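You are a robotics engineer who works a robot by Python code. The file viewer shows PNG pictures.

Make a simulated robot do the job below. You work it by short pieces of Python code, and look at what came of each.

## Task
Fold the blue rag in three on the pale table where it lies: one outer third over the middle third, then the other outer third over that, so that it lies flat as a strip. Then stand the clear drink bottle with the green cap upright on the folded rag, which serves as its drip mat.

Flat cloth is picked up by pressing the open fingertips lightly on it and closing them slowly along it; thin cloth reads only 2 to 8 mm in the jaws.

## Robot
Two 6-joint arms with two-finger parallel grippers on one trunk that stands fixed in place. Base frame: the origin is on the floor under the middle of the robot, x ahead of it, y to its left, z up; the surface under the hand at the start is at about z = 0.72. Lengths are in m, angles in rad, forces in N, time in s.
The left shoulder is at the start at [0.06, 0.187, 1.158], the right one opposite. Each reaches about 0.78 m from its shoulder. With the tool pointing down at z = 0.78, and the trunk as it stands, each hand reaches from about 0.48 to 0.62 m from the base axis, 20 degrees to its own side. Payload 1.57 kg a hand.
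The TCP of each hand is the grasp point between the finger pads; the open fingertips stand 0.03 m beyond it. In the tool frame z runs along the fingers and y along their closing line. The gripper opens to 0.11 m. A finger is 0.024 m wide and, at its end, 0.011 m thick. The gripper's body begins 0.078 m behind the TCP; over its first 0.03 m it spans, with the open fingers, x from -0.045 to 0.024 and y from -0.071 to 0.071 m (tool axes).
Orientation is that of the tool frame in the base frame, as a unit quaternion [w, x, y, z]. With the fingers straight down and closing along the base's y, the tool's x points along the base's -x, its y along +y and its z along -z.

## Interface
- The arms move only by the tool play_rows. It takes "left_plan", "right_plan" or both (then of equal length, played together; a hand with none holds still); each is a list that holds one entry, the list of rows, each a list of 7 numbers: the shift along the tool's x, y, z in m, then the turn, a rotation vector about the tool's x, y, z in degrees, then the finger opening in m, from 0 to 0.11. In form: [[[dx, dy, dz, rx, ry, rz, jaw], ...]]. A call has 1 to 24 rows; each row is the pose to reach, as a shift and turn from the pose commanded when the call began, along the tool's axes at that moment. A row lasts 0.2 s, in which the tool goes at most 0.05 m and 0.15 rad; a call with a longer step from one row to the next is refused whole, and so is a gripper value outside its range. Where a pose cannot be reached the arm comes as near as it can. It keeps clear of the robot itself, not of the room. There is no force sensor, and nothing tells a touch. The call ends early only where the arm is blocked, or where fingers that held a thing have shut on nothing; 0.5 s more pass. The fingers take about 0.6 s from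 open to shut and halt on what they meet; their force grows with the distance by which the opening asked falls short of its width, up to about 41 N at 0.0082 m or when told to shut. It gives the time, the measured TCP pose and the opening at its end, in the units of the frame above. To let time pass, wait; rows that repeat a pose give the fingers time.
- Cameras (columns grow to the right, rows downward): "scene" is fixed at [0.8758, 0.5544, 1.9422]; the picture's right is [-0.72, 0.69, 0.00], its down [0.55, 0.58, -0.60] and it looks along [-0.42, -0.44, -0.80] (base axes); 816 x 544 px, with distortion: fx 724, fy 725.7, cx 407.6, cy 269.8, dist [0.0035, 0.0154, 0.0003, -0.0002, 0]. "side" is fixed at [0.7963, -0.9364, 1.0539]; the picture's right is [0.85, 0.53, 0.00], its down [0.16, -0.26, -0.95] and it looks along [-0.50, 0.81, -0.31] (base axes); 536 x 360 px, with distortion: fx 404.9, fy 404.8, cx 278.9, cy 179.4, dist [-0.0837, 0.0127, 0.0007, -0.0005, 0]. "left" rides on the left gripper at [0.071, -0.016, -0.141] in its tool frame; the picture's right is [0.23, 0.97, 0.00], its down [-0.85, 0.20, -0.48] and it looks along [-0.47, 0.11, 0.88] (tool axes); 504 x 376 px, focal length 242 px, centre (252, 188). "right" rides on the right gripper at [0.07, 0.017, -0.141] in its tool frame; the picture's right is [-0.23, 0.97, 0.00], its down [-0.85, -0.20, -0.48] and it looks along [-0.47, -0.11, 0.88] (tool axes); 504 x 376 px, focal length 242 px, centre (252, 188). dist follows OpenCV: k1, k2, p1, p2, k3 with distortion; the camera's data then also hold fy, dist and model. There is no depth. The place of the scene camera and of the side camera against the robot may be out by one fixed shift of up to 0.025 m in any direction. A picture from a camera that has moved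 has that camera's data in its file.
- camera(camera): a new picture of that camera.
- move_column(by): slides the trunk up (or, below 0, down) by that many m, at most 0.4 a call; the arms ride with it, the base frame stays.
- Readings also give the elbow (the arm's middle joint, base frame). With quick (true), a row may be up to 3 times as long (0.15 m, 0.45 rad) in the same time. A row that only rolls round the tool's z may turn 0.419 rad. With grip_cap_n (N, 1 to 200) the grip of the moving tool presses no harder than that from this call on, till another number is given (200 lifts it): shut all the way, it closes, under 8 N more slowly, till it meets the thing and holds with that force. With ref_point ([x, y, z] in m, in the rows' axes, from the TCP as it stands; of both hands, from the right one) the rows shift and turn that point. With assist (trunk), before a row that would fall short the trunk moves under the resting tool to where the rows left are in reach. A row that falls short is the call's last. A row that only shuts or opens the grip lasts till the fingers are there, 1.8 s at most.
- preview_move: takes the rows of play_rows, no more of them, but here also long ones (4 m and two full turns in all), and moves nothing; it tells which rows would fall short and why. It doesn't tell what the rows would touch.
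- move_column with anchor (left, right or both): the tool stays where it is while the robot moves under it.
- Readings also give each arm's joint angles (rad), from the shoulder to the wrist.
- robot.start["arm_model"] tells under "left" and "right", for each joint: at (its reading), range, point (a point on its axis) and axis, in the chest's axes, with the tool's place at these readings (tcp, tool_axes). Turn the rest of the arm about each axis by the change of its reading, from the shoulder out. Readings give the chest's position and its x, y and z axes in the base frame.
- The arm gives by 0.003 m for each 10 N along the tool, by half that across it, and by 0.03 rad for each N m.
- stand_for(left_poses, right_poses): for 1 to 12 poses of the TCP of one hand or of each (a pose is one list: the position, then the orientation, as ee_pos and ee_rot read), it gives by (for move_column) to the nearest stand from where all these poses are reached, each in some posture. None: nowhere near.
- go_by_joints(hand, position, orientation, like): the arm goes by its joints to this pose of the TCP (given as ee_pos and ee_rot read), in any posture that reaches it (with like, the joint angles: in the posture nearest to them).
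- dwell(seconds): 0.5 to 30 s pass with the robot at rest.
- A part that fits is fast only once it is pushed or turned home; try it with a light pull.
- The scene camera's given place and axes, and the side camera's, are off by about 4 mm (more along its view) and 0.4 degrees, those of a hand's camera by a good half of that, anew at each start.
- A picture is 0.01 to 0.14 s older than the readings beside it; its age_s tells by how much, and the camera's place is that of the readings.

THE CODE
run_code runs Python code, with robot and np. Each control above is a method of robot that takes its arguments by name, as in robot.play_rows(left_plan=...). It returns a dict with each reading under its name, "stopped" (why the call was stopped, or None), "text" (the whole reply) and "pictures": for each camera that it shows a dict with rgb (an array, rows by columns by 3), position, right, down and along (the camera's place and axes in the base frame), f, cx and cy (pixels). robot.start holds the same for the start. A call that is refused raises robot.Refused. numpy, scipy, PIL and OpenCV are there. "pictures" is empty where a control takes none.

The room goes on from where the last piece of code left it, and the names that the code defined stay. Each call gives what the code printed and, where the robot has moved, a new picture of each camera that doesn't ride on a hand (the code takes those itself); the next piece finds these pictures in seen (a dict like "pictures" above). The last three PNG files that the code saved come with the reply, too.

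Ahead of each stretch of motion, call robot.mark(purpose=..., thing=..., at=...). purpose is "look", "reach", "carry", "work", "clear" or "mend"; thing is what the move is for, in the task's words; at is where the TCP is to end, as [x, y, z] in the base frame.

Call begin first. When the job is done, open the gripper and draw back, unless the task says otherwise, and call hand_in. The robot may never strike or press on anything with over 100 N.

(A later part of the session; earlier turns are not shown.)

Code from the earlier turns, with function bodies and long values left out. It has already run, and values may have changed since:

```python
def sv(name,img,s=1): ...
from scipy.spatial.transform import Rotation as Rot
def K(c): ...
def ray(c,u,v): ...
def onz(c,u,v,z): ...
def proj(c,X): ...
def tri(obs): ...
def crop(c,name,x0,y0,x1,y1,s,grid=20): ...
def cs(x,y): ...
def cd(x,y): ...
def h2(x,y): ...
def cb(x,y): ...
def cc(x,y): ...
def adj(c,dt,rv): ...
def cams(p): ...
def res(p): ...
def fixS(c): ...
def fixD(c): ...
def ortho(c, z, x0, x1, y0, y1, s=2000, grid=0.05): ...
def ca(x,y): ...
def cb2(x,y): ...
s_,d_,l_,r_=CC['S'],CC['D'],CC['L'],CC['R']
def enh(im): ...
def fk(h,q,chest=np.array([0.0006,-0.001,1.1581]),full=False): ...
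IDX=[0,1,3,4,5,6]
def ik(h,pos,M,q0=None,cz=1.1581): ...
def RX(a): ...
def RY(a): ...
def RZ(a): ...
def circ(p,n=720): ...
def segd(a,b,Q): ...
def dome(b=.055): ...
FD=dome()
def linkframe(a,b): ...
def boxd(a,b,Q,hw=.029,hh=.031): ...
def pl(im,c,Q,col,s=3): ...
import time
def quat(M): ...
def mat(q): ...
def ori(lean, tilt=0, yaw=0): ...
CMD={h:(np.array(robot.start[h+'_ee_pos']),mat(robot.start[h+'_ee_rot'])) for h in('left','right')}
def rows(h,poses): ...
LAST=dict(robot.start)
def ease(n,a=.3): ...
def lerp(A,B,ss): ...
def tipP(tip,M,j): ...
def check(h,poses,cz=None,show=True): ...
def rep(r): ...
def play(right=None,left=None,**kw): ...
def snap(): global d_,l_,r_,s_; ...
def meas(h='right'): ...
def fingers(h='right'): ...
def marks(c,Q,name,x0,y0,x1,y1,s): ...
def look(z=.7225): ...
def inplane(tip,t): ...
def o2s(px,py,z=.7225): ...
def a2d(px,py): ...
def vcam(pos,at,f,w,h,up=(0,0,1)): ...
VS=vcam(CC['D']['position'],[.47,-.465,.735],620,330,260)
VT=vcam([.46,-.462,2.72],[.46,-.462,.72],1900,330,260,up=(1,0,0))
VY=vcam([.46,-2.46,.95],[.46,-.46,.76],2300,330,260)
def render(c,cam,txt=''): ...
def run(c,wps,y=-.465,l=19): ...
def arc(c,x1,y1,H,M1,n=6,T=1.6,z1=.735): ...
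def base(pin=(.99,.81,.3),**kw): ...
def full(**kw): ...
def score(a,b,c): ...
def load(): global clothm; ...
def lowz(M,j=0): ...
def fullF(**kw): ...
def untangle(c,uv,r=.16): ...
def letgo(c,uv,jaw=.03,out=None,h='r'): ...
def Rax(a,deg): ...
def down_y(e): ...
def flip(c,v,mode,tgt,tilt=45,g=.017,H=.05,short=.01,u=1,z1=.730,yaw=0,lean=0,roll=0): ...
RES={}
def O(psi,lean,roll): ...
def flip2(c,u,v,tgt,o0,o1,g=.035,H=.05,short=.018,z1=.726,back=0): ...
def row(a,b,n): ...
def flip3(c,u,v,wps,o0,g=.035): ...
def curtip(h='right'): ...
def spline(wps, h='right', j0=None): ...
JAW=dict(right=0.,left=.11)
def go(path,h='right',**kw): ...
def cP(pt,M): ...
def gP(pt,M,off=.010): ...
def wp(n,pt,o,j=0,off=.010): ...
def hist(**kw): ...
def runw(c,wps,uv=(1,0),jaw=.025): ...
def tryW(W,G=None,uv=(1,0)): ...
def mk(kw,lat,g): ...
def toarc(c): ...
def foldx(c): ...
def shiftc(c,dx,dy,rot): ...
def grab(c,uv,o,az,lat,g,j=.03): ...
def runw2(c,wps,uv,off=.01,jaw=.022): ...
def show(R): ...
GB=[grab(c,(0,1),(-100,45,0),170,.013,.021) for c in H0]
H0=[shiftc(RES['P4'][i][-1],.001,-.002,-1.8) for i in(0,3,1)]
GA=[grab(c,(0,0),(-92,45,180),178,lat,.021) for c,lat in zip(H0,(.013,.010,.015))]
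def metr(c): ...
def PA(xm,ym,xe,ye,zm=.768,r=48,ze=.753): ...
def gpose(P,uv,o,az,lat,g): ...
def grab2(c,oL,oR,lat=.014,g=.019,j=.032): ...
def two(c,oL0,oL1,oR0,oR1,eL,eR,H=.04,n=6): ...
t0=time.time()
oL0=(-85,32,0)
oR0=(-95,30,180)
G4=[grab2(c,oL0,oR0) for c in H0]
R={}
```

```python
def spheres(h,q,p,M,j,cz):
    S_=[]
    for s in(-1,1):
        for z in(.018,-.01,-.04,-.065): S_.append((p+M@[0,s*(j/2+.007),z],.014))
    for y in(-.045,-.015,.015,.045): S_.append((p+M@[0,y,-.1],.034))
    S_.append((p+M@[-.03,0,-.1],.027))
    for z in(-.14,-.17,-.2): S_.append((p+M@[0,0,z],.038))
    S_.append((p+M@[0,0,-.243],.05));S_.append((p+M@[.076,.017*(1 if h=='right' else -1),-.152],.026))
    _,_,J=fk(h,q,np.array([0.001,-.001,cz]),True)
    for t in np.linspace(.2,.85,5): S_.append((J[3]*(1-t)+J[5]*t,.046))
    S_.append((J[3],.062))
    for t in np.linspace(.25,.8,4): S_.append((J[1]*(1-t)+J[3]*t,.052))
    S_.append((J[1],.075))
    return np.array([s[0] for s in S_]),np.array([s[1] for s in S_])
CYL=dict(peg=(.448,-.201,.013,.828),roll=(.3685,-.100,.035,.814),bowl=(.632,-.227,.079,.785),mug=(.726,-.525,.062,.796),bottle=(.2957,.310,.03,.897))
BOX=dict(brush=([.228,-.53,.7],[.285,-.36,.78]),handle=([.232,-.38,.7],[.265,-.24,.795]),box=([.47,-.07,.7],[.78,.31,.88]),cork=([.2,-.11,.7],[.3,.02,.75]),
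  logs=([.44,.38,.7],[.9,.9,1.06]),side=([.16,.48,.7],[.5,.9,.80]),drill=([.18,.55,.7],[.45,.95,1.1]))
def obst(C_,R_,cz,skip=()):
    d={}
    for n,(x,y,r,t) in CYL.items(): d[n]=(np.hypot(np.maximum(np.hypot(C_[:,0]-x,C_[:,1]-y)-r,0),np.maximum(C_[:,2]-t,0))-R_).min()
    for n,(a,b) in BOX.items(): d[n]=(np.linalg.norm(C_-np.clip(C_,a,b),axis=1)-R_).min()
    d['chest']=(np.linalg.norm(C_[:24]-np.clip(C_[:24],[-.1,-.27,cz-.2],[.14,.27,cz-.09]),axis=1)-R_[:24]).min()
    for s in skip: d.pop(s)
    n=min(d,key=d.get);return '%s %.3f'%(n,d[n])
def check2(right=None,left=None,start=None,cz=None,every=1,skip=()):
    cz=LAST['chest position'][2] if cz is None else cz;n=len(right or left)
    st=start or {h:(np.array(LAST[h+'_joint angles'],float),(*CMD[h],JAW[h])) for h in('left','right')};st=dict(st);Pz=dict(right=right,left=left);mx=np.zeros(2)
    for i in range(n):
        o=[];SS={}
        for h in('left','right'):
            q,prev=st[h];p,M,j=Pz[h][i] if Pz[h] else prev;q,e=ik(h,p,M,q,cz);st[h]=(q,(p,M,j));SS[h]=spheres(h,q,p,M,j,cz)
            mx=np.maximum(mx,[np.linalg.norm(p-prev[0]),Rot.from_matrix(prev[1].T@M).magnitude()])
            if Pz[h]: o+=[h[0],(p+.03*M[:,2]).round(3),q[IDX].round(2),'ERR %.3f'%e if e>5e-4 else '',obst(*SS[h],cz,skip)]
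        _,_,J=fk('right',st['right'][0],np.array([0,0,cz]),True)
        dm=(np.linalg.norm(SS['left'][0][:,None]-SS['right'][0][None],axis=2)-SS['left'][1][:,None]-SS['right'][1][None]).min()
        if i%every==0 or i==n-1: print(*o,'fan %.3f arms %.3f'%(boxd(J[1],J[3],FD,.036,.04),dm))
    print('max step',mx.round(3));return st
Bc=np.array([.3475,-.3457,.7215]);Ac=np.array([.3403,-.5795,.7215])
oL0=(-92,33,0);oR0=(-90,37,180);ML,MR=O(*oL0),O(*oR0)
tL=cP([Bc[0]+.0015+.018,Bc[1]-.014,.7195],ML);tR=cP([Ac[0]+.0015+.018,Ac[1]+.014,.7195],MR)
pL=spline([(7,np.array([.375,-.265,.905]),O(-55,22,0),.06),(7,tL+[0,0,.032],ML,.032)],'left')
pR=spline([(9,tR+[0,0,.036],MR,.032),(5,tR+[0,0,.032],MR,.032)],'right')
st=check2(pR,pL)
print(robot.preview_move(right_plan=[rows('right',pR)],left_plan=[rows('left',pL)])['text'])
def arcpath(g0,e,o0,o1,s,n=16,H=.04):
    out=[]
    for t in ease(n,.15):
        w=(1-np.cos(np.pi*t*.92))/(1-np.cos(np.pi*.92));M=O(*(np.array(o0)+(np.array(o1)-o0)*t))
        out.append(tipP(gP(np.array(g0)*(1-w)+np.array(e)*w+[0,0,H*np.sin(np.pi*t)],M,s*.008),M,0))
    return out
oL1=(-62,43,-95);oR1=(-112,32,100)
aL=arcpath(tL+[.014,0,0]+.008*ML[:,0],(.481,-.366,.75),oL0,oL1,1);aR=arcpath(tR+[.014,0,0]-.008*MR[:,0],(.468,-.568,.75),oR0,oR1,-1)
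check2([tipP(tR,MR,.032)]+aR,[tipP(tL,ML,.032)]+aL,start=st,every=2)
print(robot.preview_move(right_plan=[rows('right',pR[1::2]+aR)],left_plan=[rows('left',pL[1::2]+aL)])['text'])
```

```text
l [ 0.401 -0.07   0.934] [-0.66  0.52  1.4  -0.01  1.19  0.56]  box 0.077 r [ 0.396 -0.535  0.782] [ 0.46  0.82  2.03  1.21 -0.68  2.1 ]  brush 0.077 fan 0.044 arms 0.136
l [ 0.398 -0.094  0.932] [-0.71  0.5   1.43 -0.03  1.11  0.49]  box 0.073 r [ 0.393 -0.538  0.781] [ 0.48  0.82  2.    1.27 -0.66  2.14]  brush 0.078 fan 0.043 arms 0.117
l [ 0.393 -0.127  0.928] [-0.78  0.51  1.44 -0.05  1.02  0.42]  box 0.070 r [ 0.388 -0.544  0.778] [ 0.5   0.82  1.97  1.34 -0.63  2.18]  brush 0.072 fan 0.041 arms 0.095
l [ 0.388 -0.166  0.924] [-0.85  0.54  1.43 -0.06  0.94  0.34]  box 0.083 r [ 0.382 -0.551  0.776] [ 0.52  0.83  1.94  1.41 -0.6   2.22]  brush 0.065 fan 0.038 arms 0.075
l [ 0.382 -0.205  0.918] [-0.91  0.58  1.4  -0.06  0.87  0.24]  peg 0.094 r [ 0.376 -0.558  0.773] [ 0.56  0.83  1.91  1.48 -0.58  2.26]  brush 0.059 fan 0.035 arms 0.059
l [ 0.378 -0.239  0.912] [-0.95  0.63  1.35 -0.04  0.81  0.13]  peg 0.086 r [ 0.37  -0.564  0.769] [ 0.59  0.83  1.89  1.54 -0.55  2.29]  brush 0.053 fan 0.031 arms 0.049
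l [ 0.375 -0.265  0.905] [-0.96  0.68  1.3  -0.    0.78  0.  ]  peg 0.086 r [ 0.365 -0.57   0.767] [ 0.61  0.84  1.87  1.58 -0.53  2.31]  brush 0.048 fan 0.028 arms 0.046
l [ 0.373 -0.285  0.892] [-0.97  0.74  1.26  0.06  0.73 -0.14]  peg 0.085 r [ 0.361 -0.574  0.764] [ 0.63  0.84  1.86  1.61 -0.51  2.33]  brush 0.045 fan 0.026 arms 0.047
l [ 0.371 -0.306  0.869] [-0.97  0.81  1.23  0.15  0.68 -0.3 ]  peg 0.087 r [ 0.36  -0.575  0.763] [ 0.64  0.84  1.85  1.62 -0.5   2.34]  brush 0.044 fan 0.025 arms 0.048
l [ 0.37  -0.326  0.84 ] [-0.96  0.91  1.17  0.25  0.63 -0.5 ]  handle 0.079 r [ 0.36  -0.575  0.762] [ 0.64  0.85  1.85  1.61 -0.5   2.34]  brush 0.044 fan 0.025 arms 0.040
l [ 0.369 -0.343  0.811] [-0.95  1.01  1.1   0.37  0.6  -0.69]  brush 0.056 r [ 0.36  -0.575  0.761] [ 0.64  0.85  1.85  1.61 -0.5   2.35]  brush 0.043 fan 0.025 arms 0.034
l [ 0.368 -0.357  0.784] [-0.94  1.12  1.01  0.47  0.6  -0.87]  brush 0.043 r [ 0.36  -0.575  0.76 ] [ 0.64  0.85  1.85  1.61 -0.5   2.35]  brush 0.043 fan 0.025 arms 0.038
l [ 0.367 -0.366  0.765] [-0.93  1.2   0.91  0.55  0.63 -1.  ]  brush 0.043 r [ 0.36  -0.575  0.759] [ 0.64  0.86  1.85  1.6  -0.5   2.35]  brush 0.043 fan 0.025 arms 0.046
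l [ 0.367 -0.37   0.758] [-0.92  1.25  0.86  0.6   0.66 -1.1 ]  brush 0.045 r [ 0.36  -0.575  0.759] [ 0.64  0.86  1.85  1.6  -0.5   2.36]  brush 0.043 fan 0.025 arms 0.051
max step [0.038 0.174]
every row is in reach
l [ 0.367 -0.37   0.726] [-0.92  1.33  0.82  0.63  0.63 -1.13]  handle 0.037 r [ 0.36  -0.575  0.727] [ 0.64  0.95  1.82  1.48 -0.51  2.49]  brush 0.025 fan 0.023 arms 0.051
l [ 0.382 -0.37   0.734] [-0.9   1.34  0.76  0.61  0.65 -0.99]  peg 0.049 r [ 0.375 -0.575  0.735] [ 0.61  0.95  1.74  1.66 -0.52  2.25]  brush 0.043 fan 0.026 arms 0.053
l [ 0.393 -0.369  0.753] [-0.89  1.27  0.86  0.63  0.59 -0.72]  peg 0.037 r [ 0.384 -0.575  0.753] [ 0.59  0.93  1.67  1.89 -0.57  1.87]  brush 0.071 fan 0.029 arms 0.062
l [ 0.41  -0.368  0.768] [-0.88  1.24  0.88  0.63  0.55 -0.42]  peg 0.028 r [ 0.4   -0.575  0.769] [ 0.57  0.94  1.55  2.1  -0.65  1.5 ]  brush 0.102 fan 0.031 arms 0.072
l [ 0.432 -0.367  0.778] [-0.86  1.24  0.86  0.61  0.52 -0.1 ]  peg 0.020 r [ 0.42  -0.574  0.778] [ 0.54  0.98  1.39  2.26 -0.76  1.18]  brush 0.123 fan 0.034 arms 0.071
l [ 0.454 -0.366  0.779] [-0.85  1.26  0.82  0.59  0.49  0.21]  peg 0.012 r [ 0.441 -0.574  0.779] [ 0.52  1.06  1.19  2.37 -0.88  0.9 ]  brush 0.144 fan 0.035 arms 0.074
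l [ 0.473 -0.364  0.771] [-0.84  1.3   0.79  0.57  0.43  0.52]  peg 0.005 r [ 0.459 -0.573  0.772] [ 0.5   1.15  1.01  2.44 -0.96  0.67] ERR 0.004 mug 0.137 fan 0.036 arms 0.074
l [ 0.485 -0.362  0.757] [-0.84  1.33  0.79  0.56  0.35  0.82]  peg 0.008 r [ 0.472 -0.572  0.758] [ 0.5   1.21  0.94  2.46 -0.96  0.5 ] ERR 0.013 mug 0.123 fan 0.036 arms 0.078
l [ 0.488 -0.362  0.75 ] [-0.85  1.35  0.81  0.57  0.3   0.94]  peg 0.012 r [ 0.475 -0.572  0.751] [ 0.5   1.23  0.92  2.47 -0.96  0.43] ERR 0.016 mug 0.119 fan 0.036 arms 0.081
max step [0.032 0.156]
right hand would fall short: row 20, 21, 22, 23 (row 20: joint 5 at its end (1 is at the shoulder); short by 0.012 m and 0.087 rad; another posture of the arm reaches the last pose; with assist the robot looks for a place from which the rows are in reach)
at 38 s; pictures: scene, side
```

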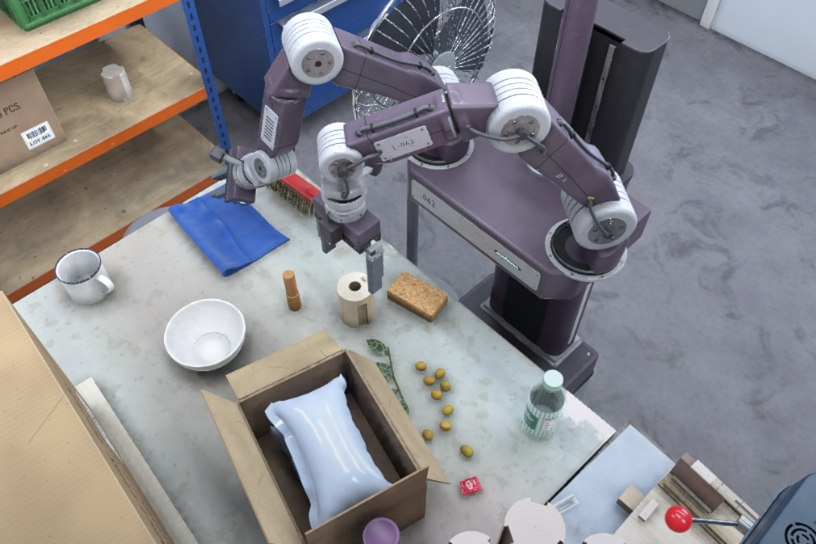

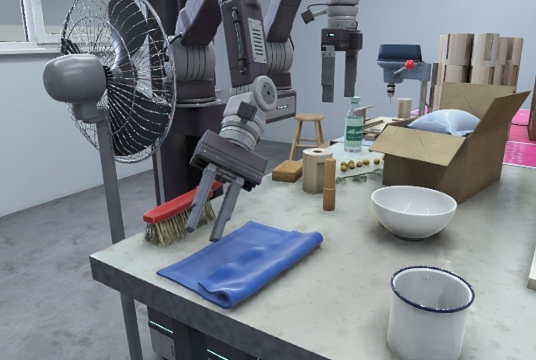

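```python
oL0=(-85,32,0);oR0=(-90,37,180);ML,MR=O(*oL0),O(*oR0)
tL=cP([Bc[0]+.0015+.018,Bc[1]-.013,.7195],ML);tR=cP([Ac[0]+.0015+.018,Ac[1]+.014,.7195],MR)
pL=spline([(9,np.array([.378,-.265,.900]),O(-52,21,0),.06),(8,tL+[0,0,.032],ML,.032)],'left')
pR=spline([(17,tR+[0,0,.032],MR,.032)],'right')
st=check2(pR,pL,every=2)
oL1=(-48,41,-85);oR1=(-86,37,85)
aL=arcpath(tL+[.014,0,0]+.008*ML[:,0],(.481,-.366,.75),oL0,oL1,1);aR=arcpath(tR+[.014,0,0]-.008*MR[:,0],(.468,-.568,.75),oR0,oR1,-1)
check2([tipP(tR,MR,.032)]+aR,[tipP(tL,ML,.032)]+aL,start=st,every=2)
print(robot.preview_move(right_plan=[rows('right',pR[2::2]+aR)],left_plan=[rows('left',pL[2::2]+aL)])['text'])
G4=[grab2(c,oL0,oR0) for c in H0];R={}
for n,(eL,eR) in {'a':((.481,-.366,.748),(.468,-.568,.748)),'b':((.488,-.370,.748),(.475,-.564,.748))}.items():
    R[n]=[two(c,oL0,oL1,oR0,oR1,eL,eR) for c in G4];print(n,[metr(s[-1]) for s in R[n]])
show(R)
```

```text
l [ 0.402 -0.067  0.934] [-0.65  0.52  1.38 -0.01  1.21  0.58]  box 0.078 r [ 0.397 -0.534  0.783] [ 0.46  0.82  2.04  1.16 -0.69  2.08]  brush 0.075 fan 0.044 arms 0.139
l [ 0.397 -0.103  0.93 ] [-0.73  0.52  1.42 -0.04  1.1   0.49]  box 0.071 r [ 0.395 -0.537  0.781] [ 0.47  0.82  2.02  1.21 -0.67  2.11]  brush 0.075 fan 0.043 arms 0.106
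l [ 0.39  -0.16   0.923] [-0.84  0.55  1.4  -0.06  0.98  0.38]  box 0.078 r [ 0.39  -0.542  0.778] [ 0.49  0.83  2.    1.26 -0.65  2.16]  brush 0.074 fan 0.042 arms 0.065
l [ 0.383 -0.219  0.912] [-0.93  0.63  1.34 -0.07  0.88  0.24]  peg 0.086 r [ 0.384 -0.549  0.774] [ 0.51  0.83  1.97  1.31 -0.63  2.21]  brush 0.068 fan 0.039 arms 0.033
l [ 0.378 -0.265  0.9  ] [-0.97  0.71  1.26 -0.03  0.81  0.08]  peg 0.080 r [ 0.377 -0.556  0.77 ] [ 0.54  0.84  1.94  1.37 -0.6   2.26]  brush 0.060 fan 0.036 arms 0.019
l [ 0.374 -0.3    0.871] [-0.98  0.81  1.22  0.06  0.7  -0.13]  peg 0.081 r [ 0.371 -0.563  0.766] [ 0.58  0.85  1.91  1.43 -0.57  2.3 ]  brush 0.053 fan 0.032 arms 0.023
l [ 0.371 -0.333  0.822] [-0.98  0.96  1.15  0.21  0.59 -0.41]  brush 0.066 r [ 0.365 -0.569  0.762] [ 0.61  0.85  1.88  1.49 -0.54  2.33]  brush 0.048 fan 0.029 arms 0.019
l [ 0.369 -0.359  0.778] [-0.97  1.12  1.03  0.4   0.55 -0.71]  brush 0.043 r [ 0.361 -0.573  0.76 ] [ 0.63  0.86  1.86  1.55 -0.52  2.35]  brush 0.044 fan 0.026 arms 0.033
l [ 0.368 -0.369  0.758] [-0.95  1.21  0.94  0.53  0.57 -0.92]  brush 0.045 r [ 0.36  -0.575  0.759] [ 0.64  0.86  1.85  1.6  -0.5   2.36]  brush 0.043 fan 0.025 arms 0.049
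max step [0.03  0.127]
l [ 0.368 -0.369  0.726] [-0.95  1.29  0.91  0.56  0.53 -0.97]  handle 0.032 r [ 0.36  -0.575  0.727] [ 0.64  0.95  1.82  1.48 -0.51  2.49]  brush 0.025 fan 0.023 arms 0.049
l [ 0.384 -0.369  0.734] [-0.93  1.29  0.86  0.53  0.54 -0.82]  peg 0.048 r [ 0.375 -0.575  0.735] [ 0.62  0.95  1.76  1.6  -0.51  2.27]  brush 0.042 fan 0.026 arms 0.050
l [ 0.394 -0.368  0.753] [-0.93  1.22  0.94  0.51  0.48 -0.51]  peg 0.039 r [ 0.385 -0.575  0.753] [ 0.6   0.91  1.75  1.7  -0.52  1.92]  brush 0.069 fan 0.028 arms 0.055
l [ 0.411 -0.367  0.768] [-0.93  1.19  0.96  0.45  0.44 -0.16]  peg 0.033 r [ 0.401 -0.574  0.769] [ 0.58  0.89  1.69  1.83 -0.54  1.54]  brush 0.097 fan 0.031 arms 0.052
l [ 0.432 -0.366  0.778] [-0.92  1.19  0.93  0.36  0.42  0.22]  peg 0.028 r [ 0.422 -0.572  0.778] [ 0.56  0.9   1.61  1.95 -0.57  1.17]  brush 0.116 fan 0.034 arms 0.044
l [ 0.454 -0.365  0.779] [-0.91  1.22  0.88  0.25  0.39  0.61]  peg 0.023 r [ 0.443 -0.571  0.778] [ 0.53  0.94  1.51  2.04 -0.6   0.84]  brush 0.131 fan 0.036 arms 0.038
l [ 0.473 -0.363  0.772] [-0.91  1.27  0.83  0.1   0.36  1.04]  peg 0.020 r [ 0.461 -0.569  0.771] [ 0.51  1.    1.42  2.09 -0.62  0.55]  brush 0.142 fan 0.037 arms 0.034
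l [ 0.485 -0.362  0.758] [-0.92  1.32  0.79 -0.09  0.33  1.52]  peg 0.026 r [ 0.473 -0.568  0.757] [ 0.49  1.06  1.36  2.1  -0.63  0.3 ]  brush 0.146 fan 0.038 arms 0.034
l [ 0.487 -0.361  0.75 ] [-0.93  1.34  0.78 -0.2   0.31  1.75]  peg 0.031 r [ 0.476 -0.567  0.75 ] [ 0.49  1.08  1.34  2.09 -0.63  0.2 ]  mug 0.141 fan 0.038 arms 0.035
max step [0.032 0.151]
every row is in reach
a [[98, 98, 96, 36, 34, 32, 25, 29, 31], [95, 98, 101, 31, 35, 41, 27, 32, 37], [89, 89, 89, 17, 16, 16, 13, 13, 13]]
b [[90, 93, 94, 14, 16, 19, 24, 27, 30], [88, 90, 96, 6, 14, 23, 22, 25, 32], [89, 89, 89, 6, 6, 7, 24, 24, 24]]
a [([0.474, -0.349], [0.47, -0.583], 0.734), ([0.479, -0.352], [0.463, -0.585], 0.734), ([0.494, -0.35], [0.486, -0.584], 0.729)]
b [([0.508, -0.354], [0.492, -0.587], 0.734), ([0.515, -0.357], [0.488, -0.59], 0.735), ([0.516, -0.351], [0.506, -0.585], 0.729)]
at 38 s; pictures: scene, side, a.png
```

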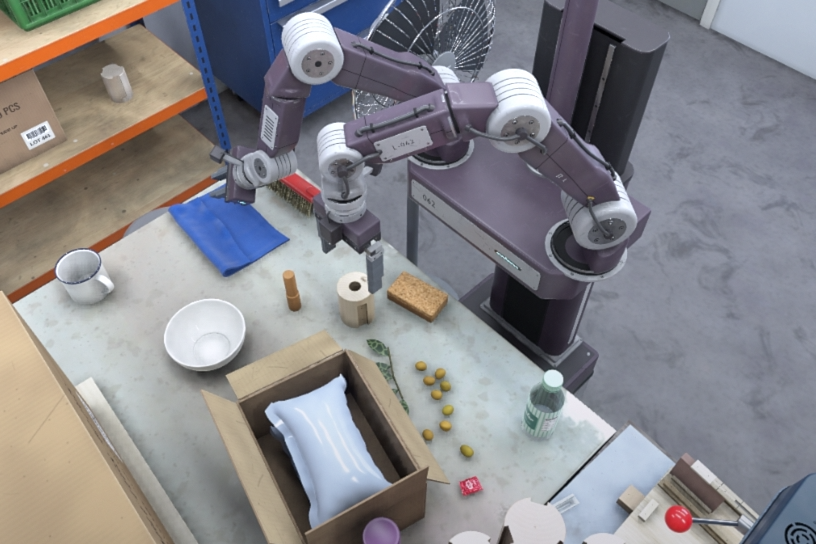

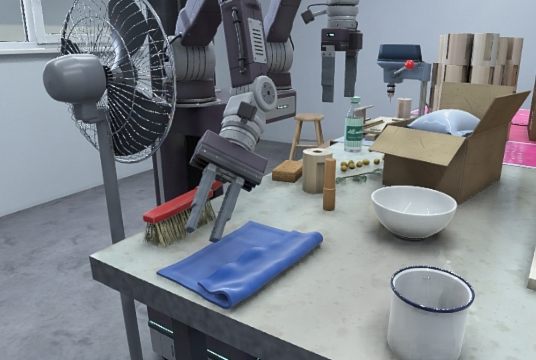

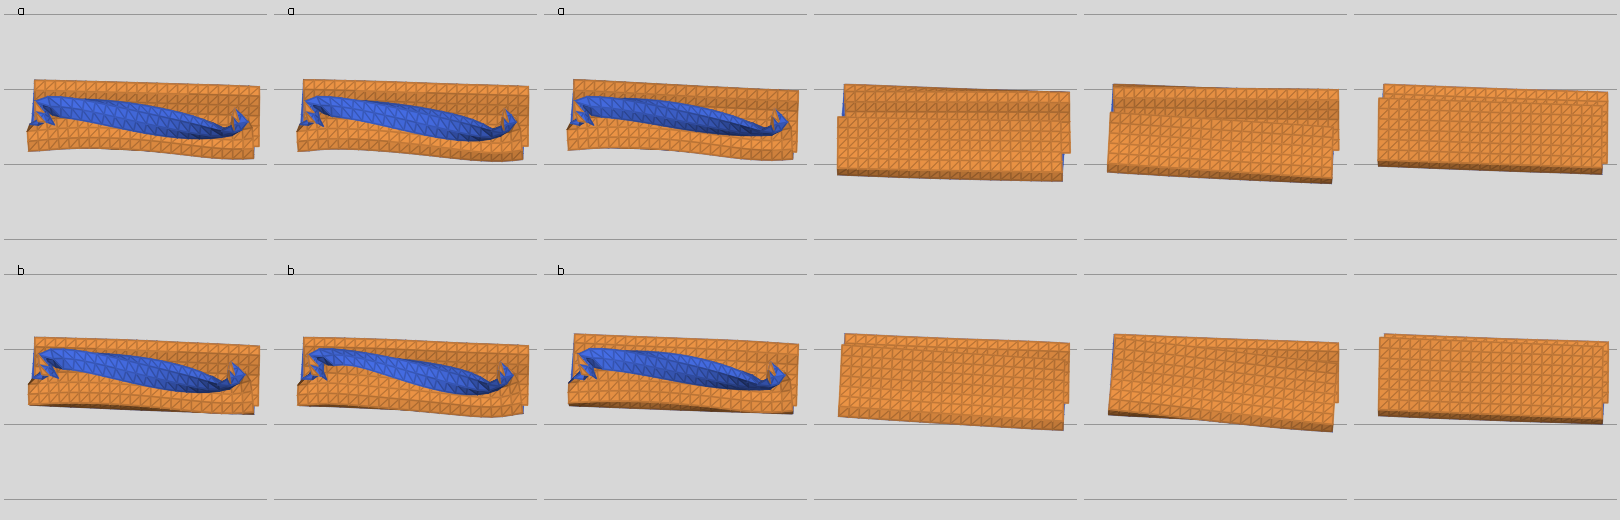

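```python
pR=spline([(10,tR+[0,0,.040],MR,.032),(7,tR+[0,0,.030],MR,.032)],'right')
pL=spline([(9,np.array([.378,-.260,.895]),O(-52,23,0),.06),(8,tL+[0,0,.030],ML,.032)],'left')
check2(pR,pL,every=2)
pv=robot.preview_move(right_plan=[rows('right',pR)],left_plan=[rows('left',pL)])['text'];print(pv)
def go2(pR,pL,**kw):
    r=play(right=pR,left=pL,**kw);JAW['right']=pR[-1][2];JAW['left']=pL[-1][2];return r
def look2():
    look();sv('r.png',np.hstack([l_['rgb'],r_['rgb']]),1.7)
if 'every row' in pv:
    robot.mark(purpose='reach',thing='both near corners of the blue rag',at=(tL-.03*ML[:,2]).round(3).tolist())
    go2(pR,pL);look2()
```

```text
l [ 0.402 -0.067  0.934] [-0.65  0.52  1.39 -0.01  1.2   0.58]  box 0.078 r [ 0.397 -0.534  0.783] [ 0.46  0.82  2.03  1.2  -0.68  2.1 ]  brush 0.077 fan 0.044 arms 0.140
l [ 0.397 -0.102  0.929] [-0.73  0.5   1.46 -0.04  1.06  0.49]  box 0.071 r [ 0.39  -0.542  0.78 ] [ 0.49  0.82  1.98  1.32 -0.64  2.16]  brush 0.074 fan 0.042 arms 0.115
l [ 0.39  -0.157  0.92 ] [-0.84  0.52  1.48 -0.07  0.91  0.39]  box 0.075 r [ 0.379 -0.554  0.777] [ 0.54  0.82  1.93  1.45 -0.59  2.23]  brush 0.063 fan 0.037 arms 0.088
l [ 0.383 -0.215  0.909] [-0.92  0.59  1.44 -0.08  0.78  0.25]  peg 0.083 r [ 0.368 -0.566  0.772] [ 0.6   0.82  1.88  1.56 -0.54  2.28]  brush 0.053 fan 0.031 arms 0.068
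l [ 0.378 -0.26   0.895] [-0.96  0.67  1.37 -0.03  0.7   0.08]  peg 0.074 r [ 0.361 -0.574  0.768] [ 0.63  0.83  1.86  1.63 -0.51  2.31]  brush 0.046 fan 0.026 arms 0.058
l [ 0.374 -0.296  0.865] [-0.97  0.79  1.3   0.07  0.62 -0.15]  peg 0.075 r [ 0.36  -0.575  0.765] [ 0.64  0.84  1.85  1.63 -0.5   2.33]  brush 0.044 fan 0.025 arms 0.055
l [ 0.371 -0.331  0.818] [-0.97  0.95  1.19  0.24  0.54 -0.45]  brush 0.064 r [ 0.36  -0.575  0.761] [ 0.64  0.85  1.85  1.61 -0.5   2.34]  brush 0.043 fan 0.025 arms 0.040
l [ 0.369 -0.358  0.775] [-0.97  1.12  1.04  0.42  0.53 -0.73]  brush 0.043 r [ 0.36  -0.575  0.758] [ 0.64  0.86  1.85  1.6  -0.5   2.36]  brush 0.043 fan 0.025 arms 0.041
l [ 0.368 -0.369  0.756] [-0.95  1.21  0.94  0.53  0.56 -0.93]  brush 0.045 r [ 0.36  -0.575  0.757] [ 0.64  0.86  1.85  1.59 -0.5   2.36]  brush 0.043 fan 0.025 arms 0.049
max step [0.029 0.129]
every row is in reach
t 42.5 stopped None chest [0.0017, -0.0009, 1.0262]
left [0.3636, -0.3525, 0.7812] err [-2.9  0.5 -0.1] rot [-0.14 -0.12  0.18] jaw 0.032 [-0.953, 1.176, 0.0, 1.011, 0.565, 0.524, -0.962]
right [0.3593, -0.5567, 0.7806] err [-0.5  0.3 -0.1] rot [ 0.16 -0.03  0.18] jaw 0.0316 [0.639, 0.848, 0.0, 1.862, 1.581, -0.501, 2.377]
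at 43 s; pictures: scene, side, a.png, b.png, r.png
```

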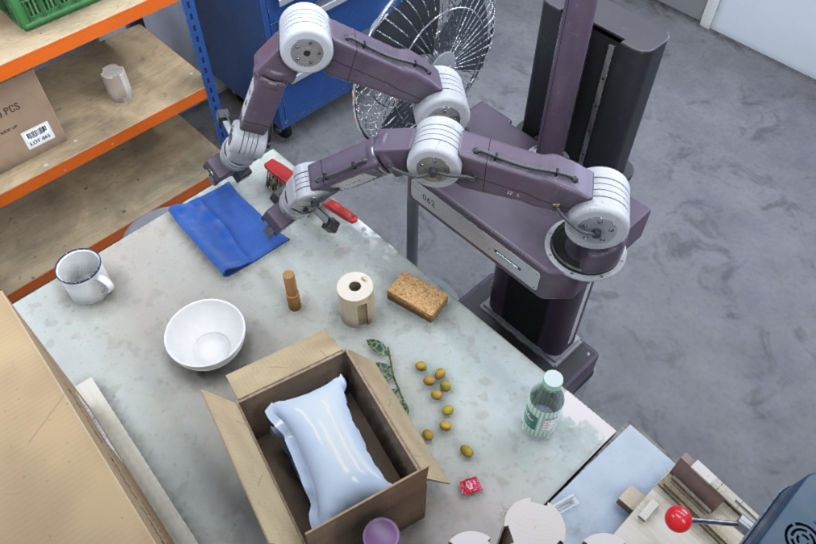

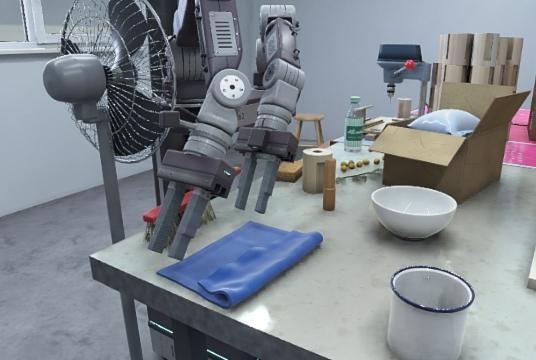

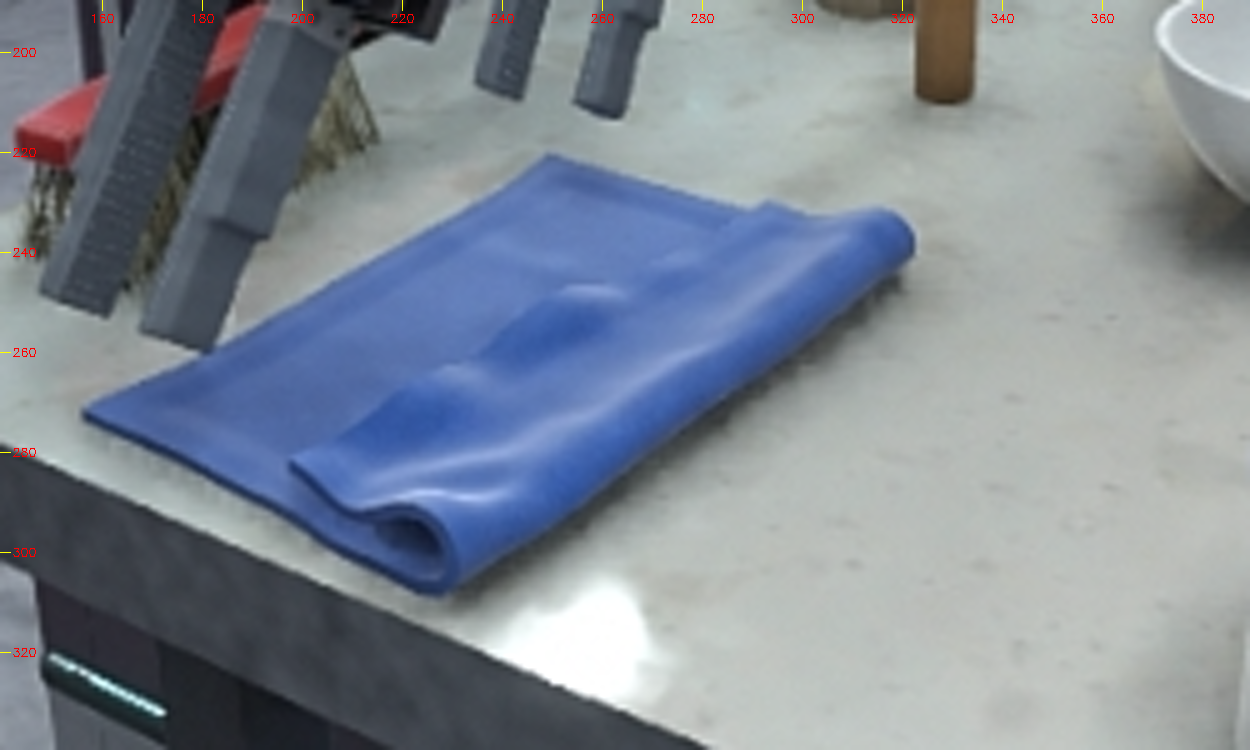

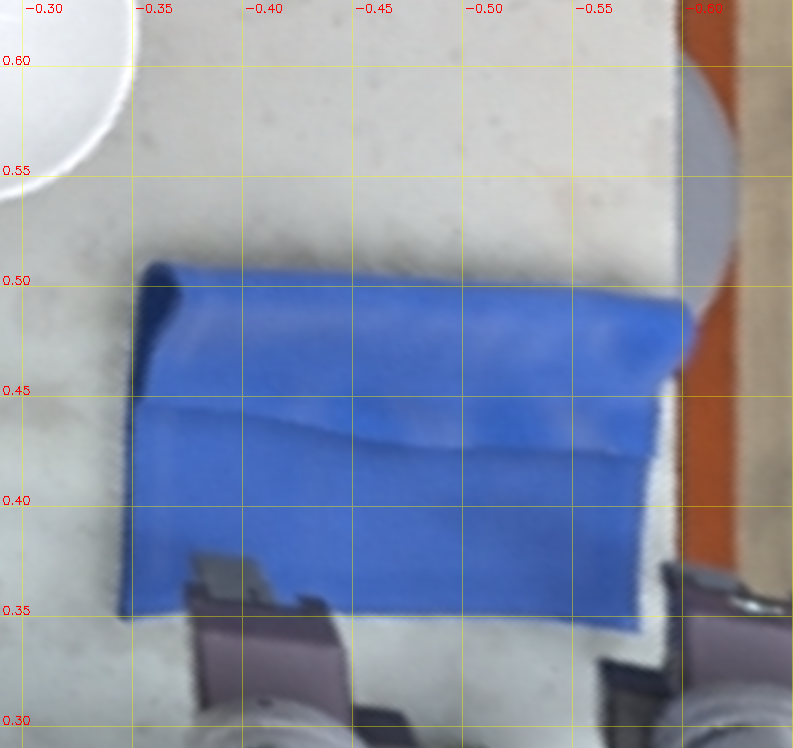

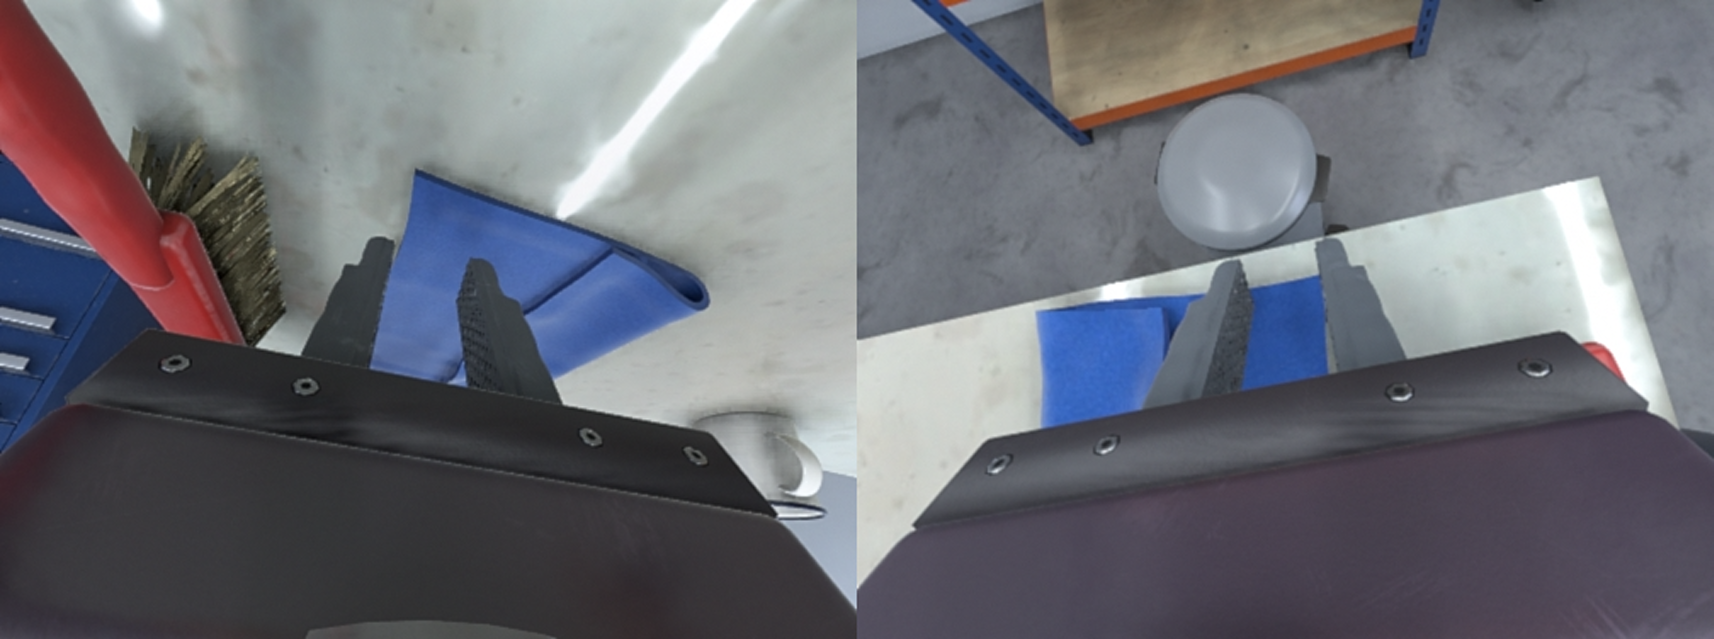

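```python
print(onz(l_,415/1.7-.2,171/1.7-.2,.7212))
CMD['left']=(CMD['left'][0]+[-.0025,0,0],CMD['left'][1])
def pinchpath(h,t,M,az):
    uu=np.array([np.cos(np.radians(az)),np.sin(np.radians(az)),0]);t=t+[.001,0,-.0003];c0=curtip(h)
    P_=[tipP(c0+(t-c0)*np.array([min(1,2*s),min(1,2*s),s]),M,.032) for s in(.2,.52,.8,.95,1.)]
    return P_+[tipP(t+uu*.0135*i/8,M,.032*(1-i/8)) for i in range(1,9)]
pL=pinchpath('left',tL,ML,5);pR=pinchpath('right',tR,MR,0)
robot.mark(purpose='reach',thing='both near corners of the blue rag',at=pL[-1][0].round(3).tolist())
go2(pR[:5],pL[:5])
eL=LAST['left_ee_pos'][2]-CMD['left'][0][2];eR=LAST['right_ee_pos'][2]-CMD['right'][0][2]
if min(eL,eR)>.0015 and not LAST['stopped']: go2(pR[5:],pL[5:])
look2()
```

```text
[ 0.3464898  -0.34499668  0.7212    ]
t 44.0 stopped None chest [0.001, -0.0005, 1.0276]
left [0.3674, -0.3522, 0.7539] err [-0.1  0.8  2.9] rot [-0.47 -0.32  0.15] jaw 0.0321 [-0.946, 1.265, 0.0, 0.941, 0.592, 0.506, -0.995]
right [0.3623, -0.5551, 0.7541] err [1.5 1.9 3.7] rot [-0.13 -0.26  0.26] jaw 0.0313 [0.635, 0.939, 0.0, 1.831, 1.47, -0.508, 2.506]
t 45.9 stopped None chest [0.0007, -0.0004, 1.0274]
left [0.3805, -0.3523, 0.7536] err [-0.5 -0.5  2.6] rot [-0.14 -0.17  0.02] jaw 0.0039 [-0.922, 1.309, 0.0, 0.84, 0.55, 0.572, -0.967]
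right [0.375, -0.5553, 0.7534] err [0.7 1.7 3. ] rot [-0.46 -0.23 -0.18] jaw 0.0038 [0.609, 0.96, 0.0, 1.775, 1.553, -0.522, 2.443]
at 46 s; pictures: scene, side, a.png, b.png, r.png
```

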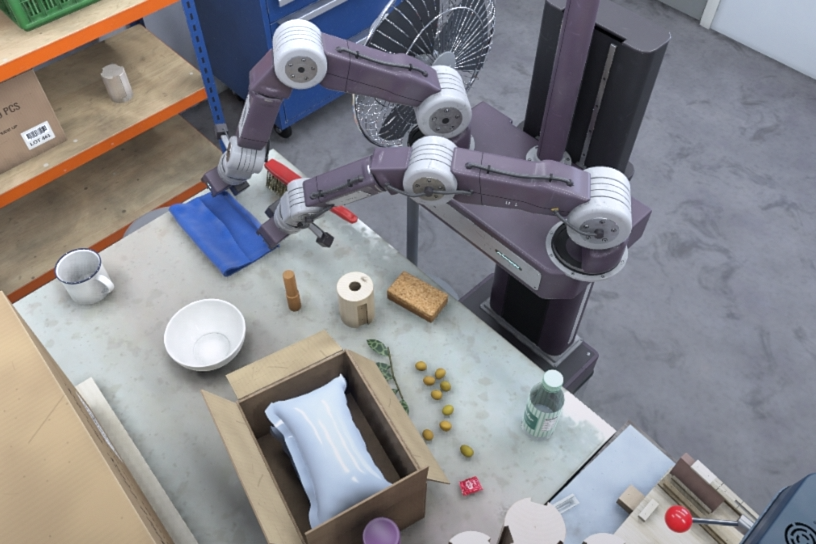

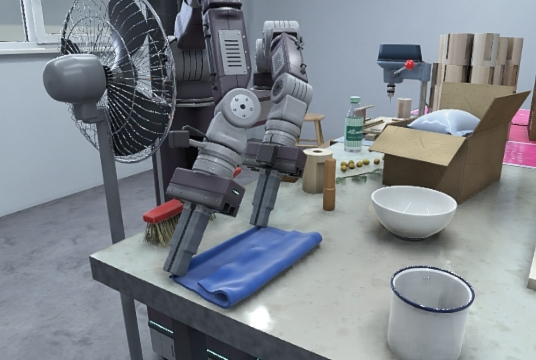

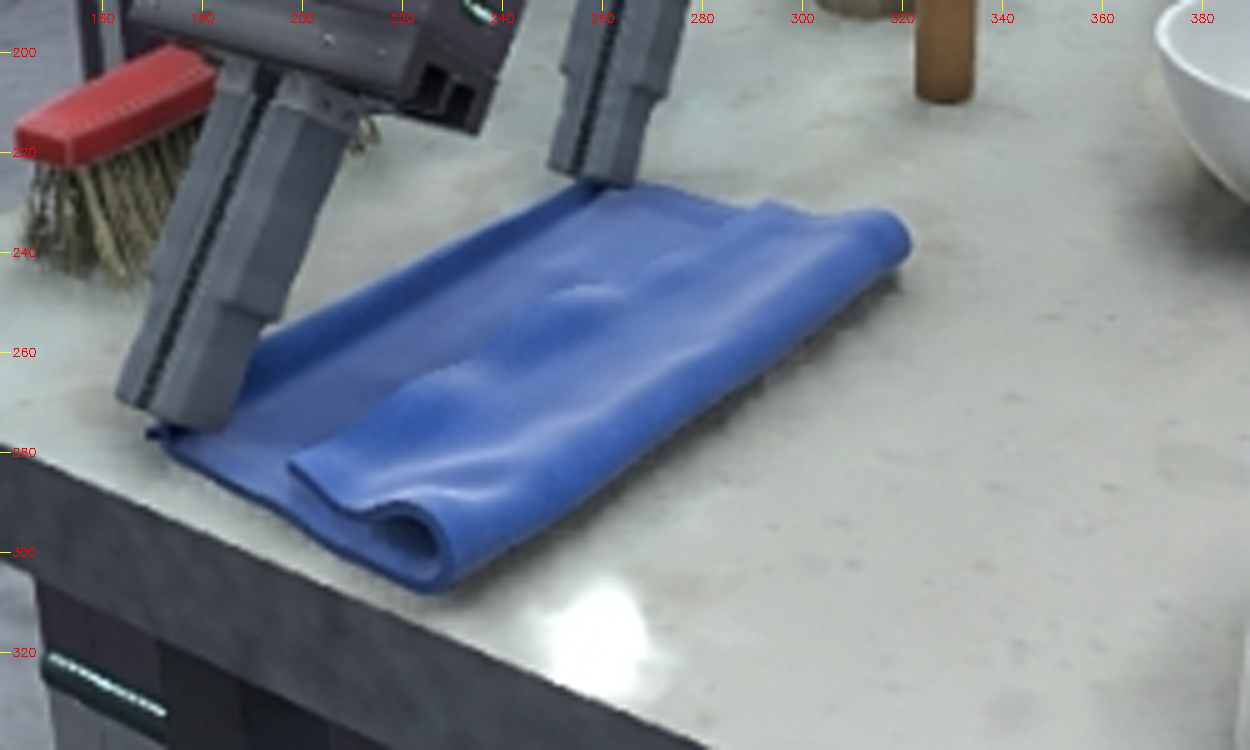

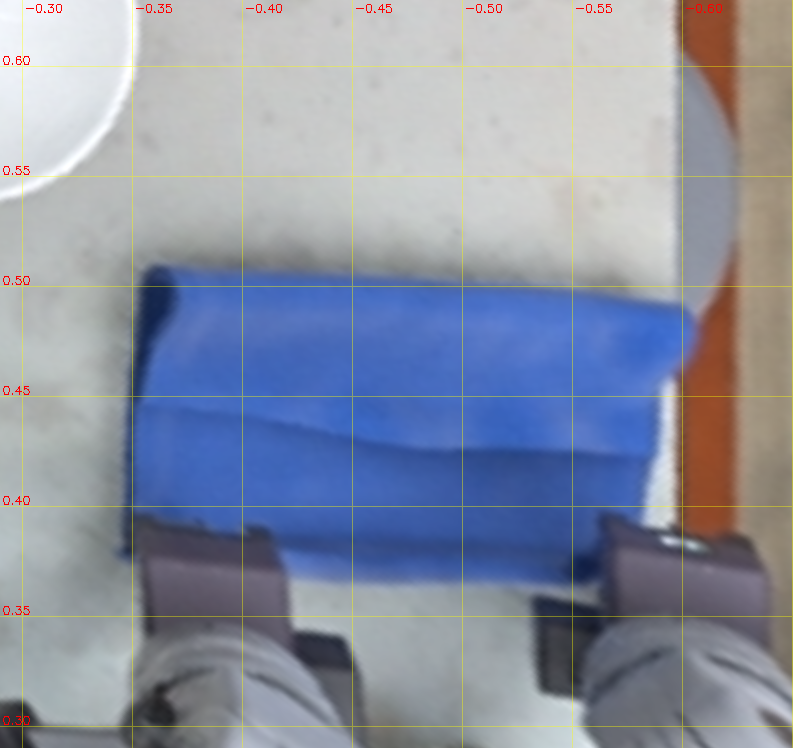

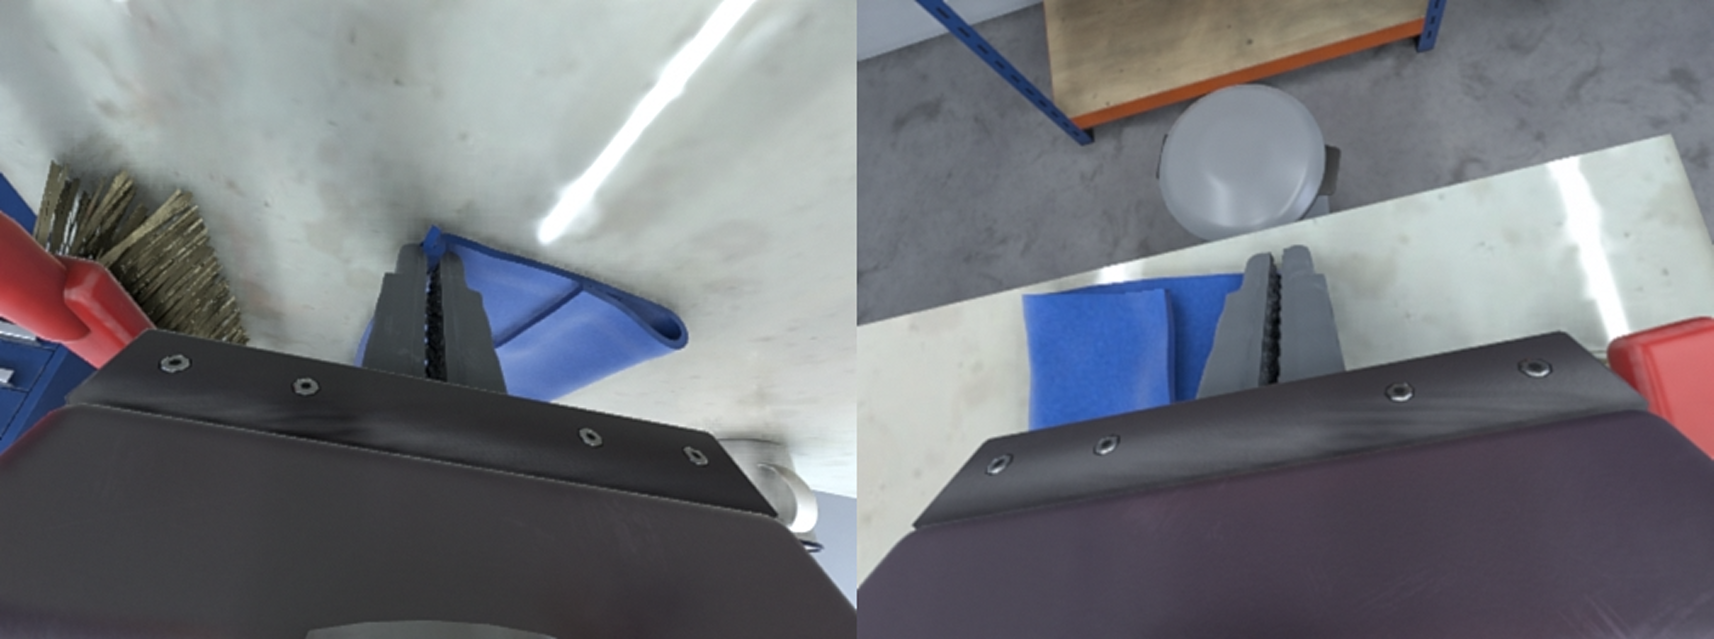

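```python
aL=arcpath(curtip('left')+.008*ML[:,0],(.486,-.370,.751),oL0,oL1,1,n=17);aR=arcpath(curtip('right')-.008*MR[:,0],(.475,-.564,.751),oR0,oR1,-1,n=17)
check2(aR,aL,every=3)
pv=robot.preview_move(right_plan=[rows('right',aR)],left_plan=[rows('left',aL)])['text'];print(pv)
if 'every row' in pv:
    robot.mark(purpose='work',thing='fold the near third of the blue rag over the first fold',at=aL[-1][0].round(3).tolist())
    go2(aR,aL);look2()
```

```text
l [ 0.383 -0.368  0.727] [-0.93  1.32  0.83  0.54  0.57 -0.92]  handle 0.045 r [ 0.375 -0.575  0.728] [ 0.62  0.97  1.76  1.58 -0.51  2.38]  brush 0.035 fan 0.025 arms 0.050
l [ 0.393 -0.367  0.75 ] [-0.93  1.23  0.94  0.52  0.48 -0.55]  peg 0.039 r [ 0.384 -0.574  0.751] [ 0.6   0.92  1.75  1.69 -0.52  1.96]  brush 0.066 fan 0.028 arms 0.055
l [ 0.419 -0.367  0.772] [-0.92  1.2   0.94  0.42  0.44 -0.05]  peg 0.032 r [ 0.409 -0.572  0.772] [ 0.57  0.89  1.66  1.88 -0.55  1.42]  brush 0.105 fan 0.032 arms 0.049
l [ 0.451 -0.367  0.78 ] [-0.91  1.23  0.86  0.27  0.42  0.5 ]  peg 0.025 r [ 0.441 -0.569  0.78 ] [ 0.53  0.93  1.53  2.03 -0.6   0.92]  brush 0.131 fan 0.036 arms 0.037
l [ 0.479 -0.366  0.771] [-0.91  1.31  0.75  0.08  0.4   1.09]  peg 0.021 r [ 0.469 -0.566  0.77 ] [ 0.49  1.01  1.39  2.11 -0.64  0.5 ]  brush 0.148 fan 0.039 arms 0.030
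l [ 0.492 -0.365  0.753] [-0.93  1.38  0.69 -0.15  0.37  1.66]  peg 0.031 r [ 0.482 -0.563  0.752] [ 0.48  1.09  1.31  2.12 -0.65  0.21]  mug 0.139 fan 0.040 arms 0.030
l [ 0.492 -0.365  0.751] [-0.93  1.38  0.69 -0.17  0.36  1.71]  peg 0.033 r [ 0.483 -0.563  0.751] [ 0.48  1.09  1.31  2.12 -0.64  0.19]  mug 0.137 fan 0.040 arms 0.031
max step [0.011 0.142]
every row is in reach
t 49.8 stopped None chest [0.0013, -0.0028, 1.027]
left [0.4814, -0.351, 0.7751] err [ 2.3 -0.6  1. ] rot [-0.12 -0.29 -0.2 ] jaw 0.0032 [-0.929, 1.36, 0.0, 0.73, -0.187, 0.335, 1.726]
right [0.4832, -0.5444, 0.7749] err [1.5 0.5 0.4] rot [-0.19 -0.11 -0.01] jaw 0.0038 [0.466, 1.075, 0.0, 1.33, 2.101, -0.646, 0.211]
at 50 s; pictures: scene, side, a.png, b.png, r.png
```

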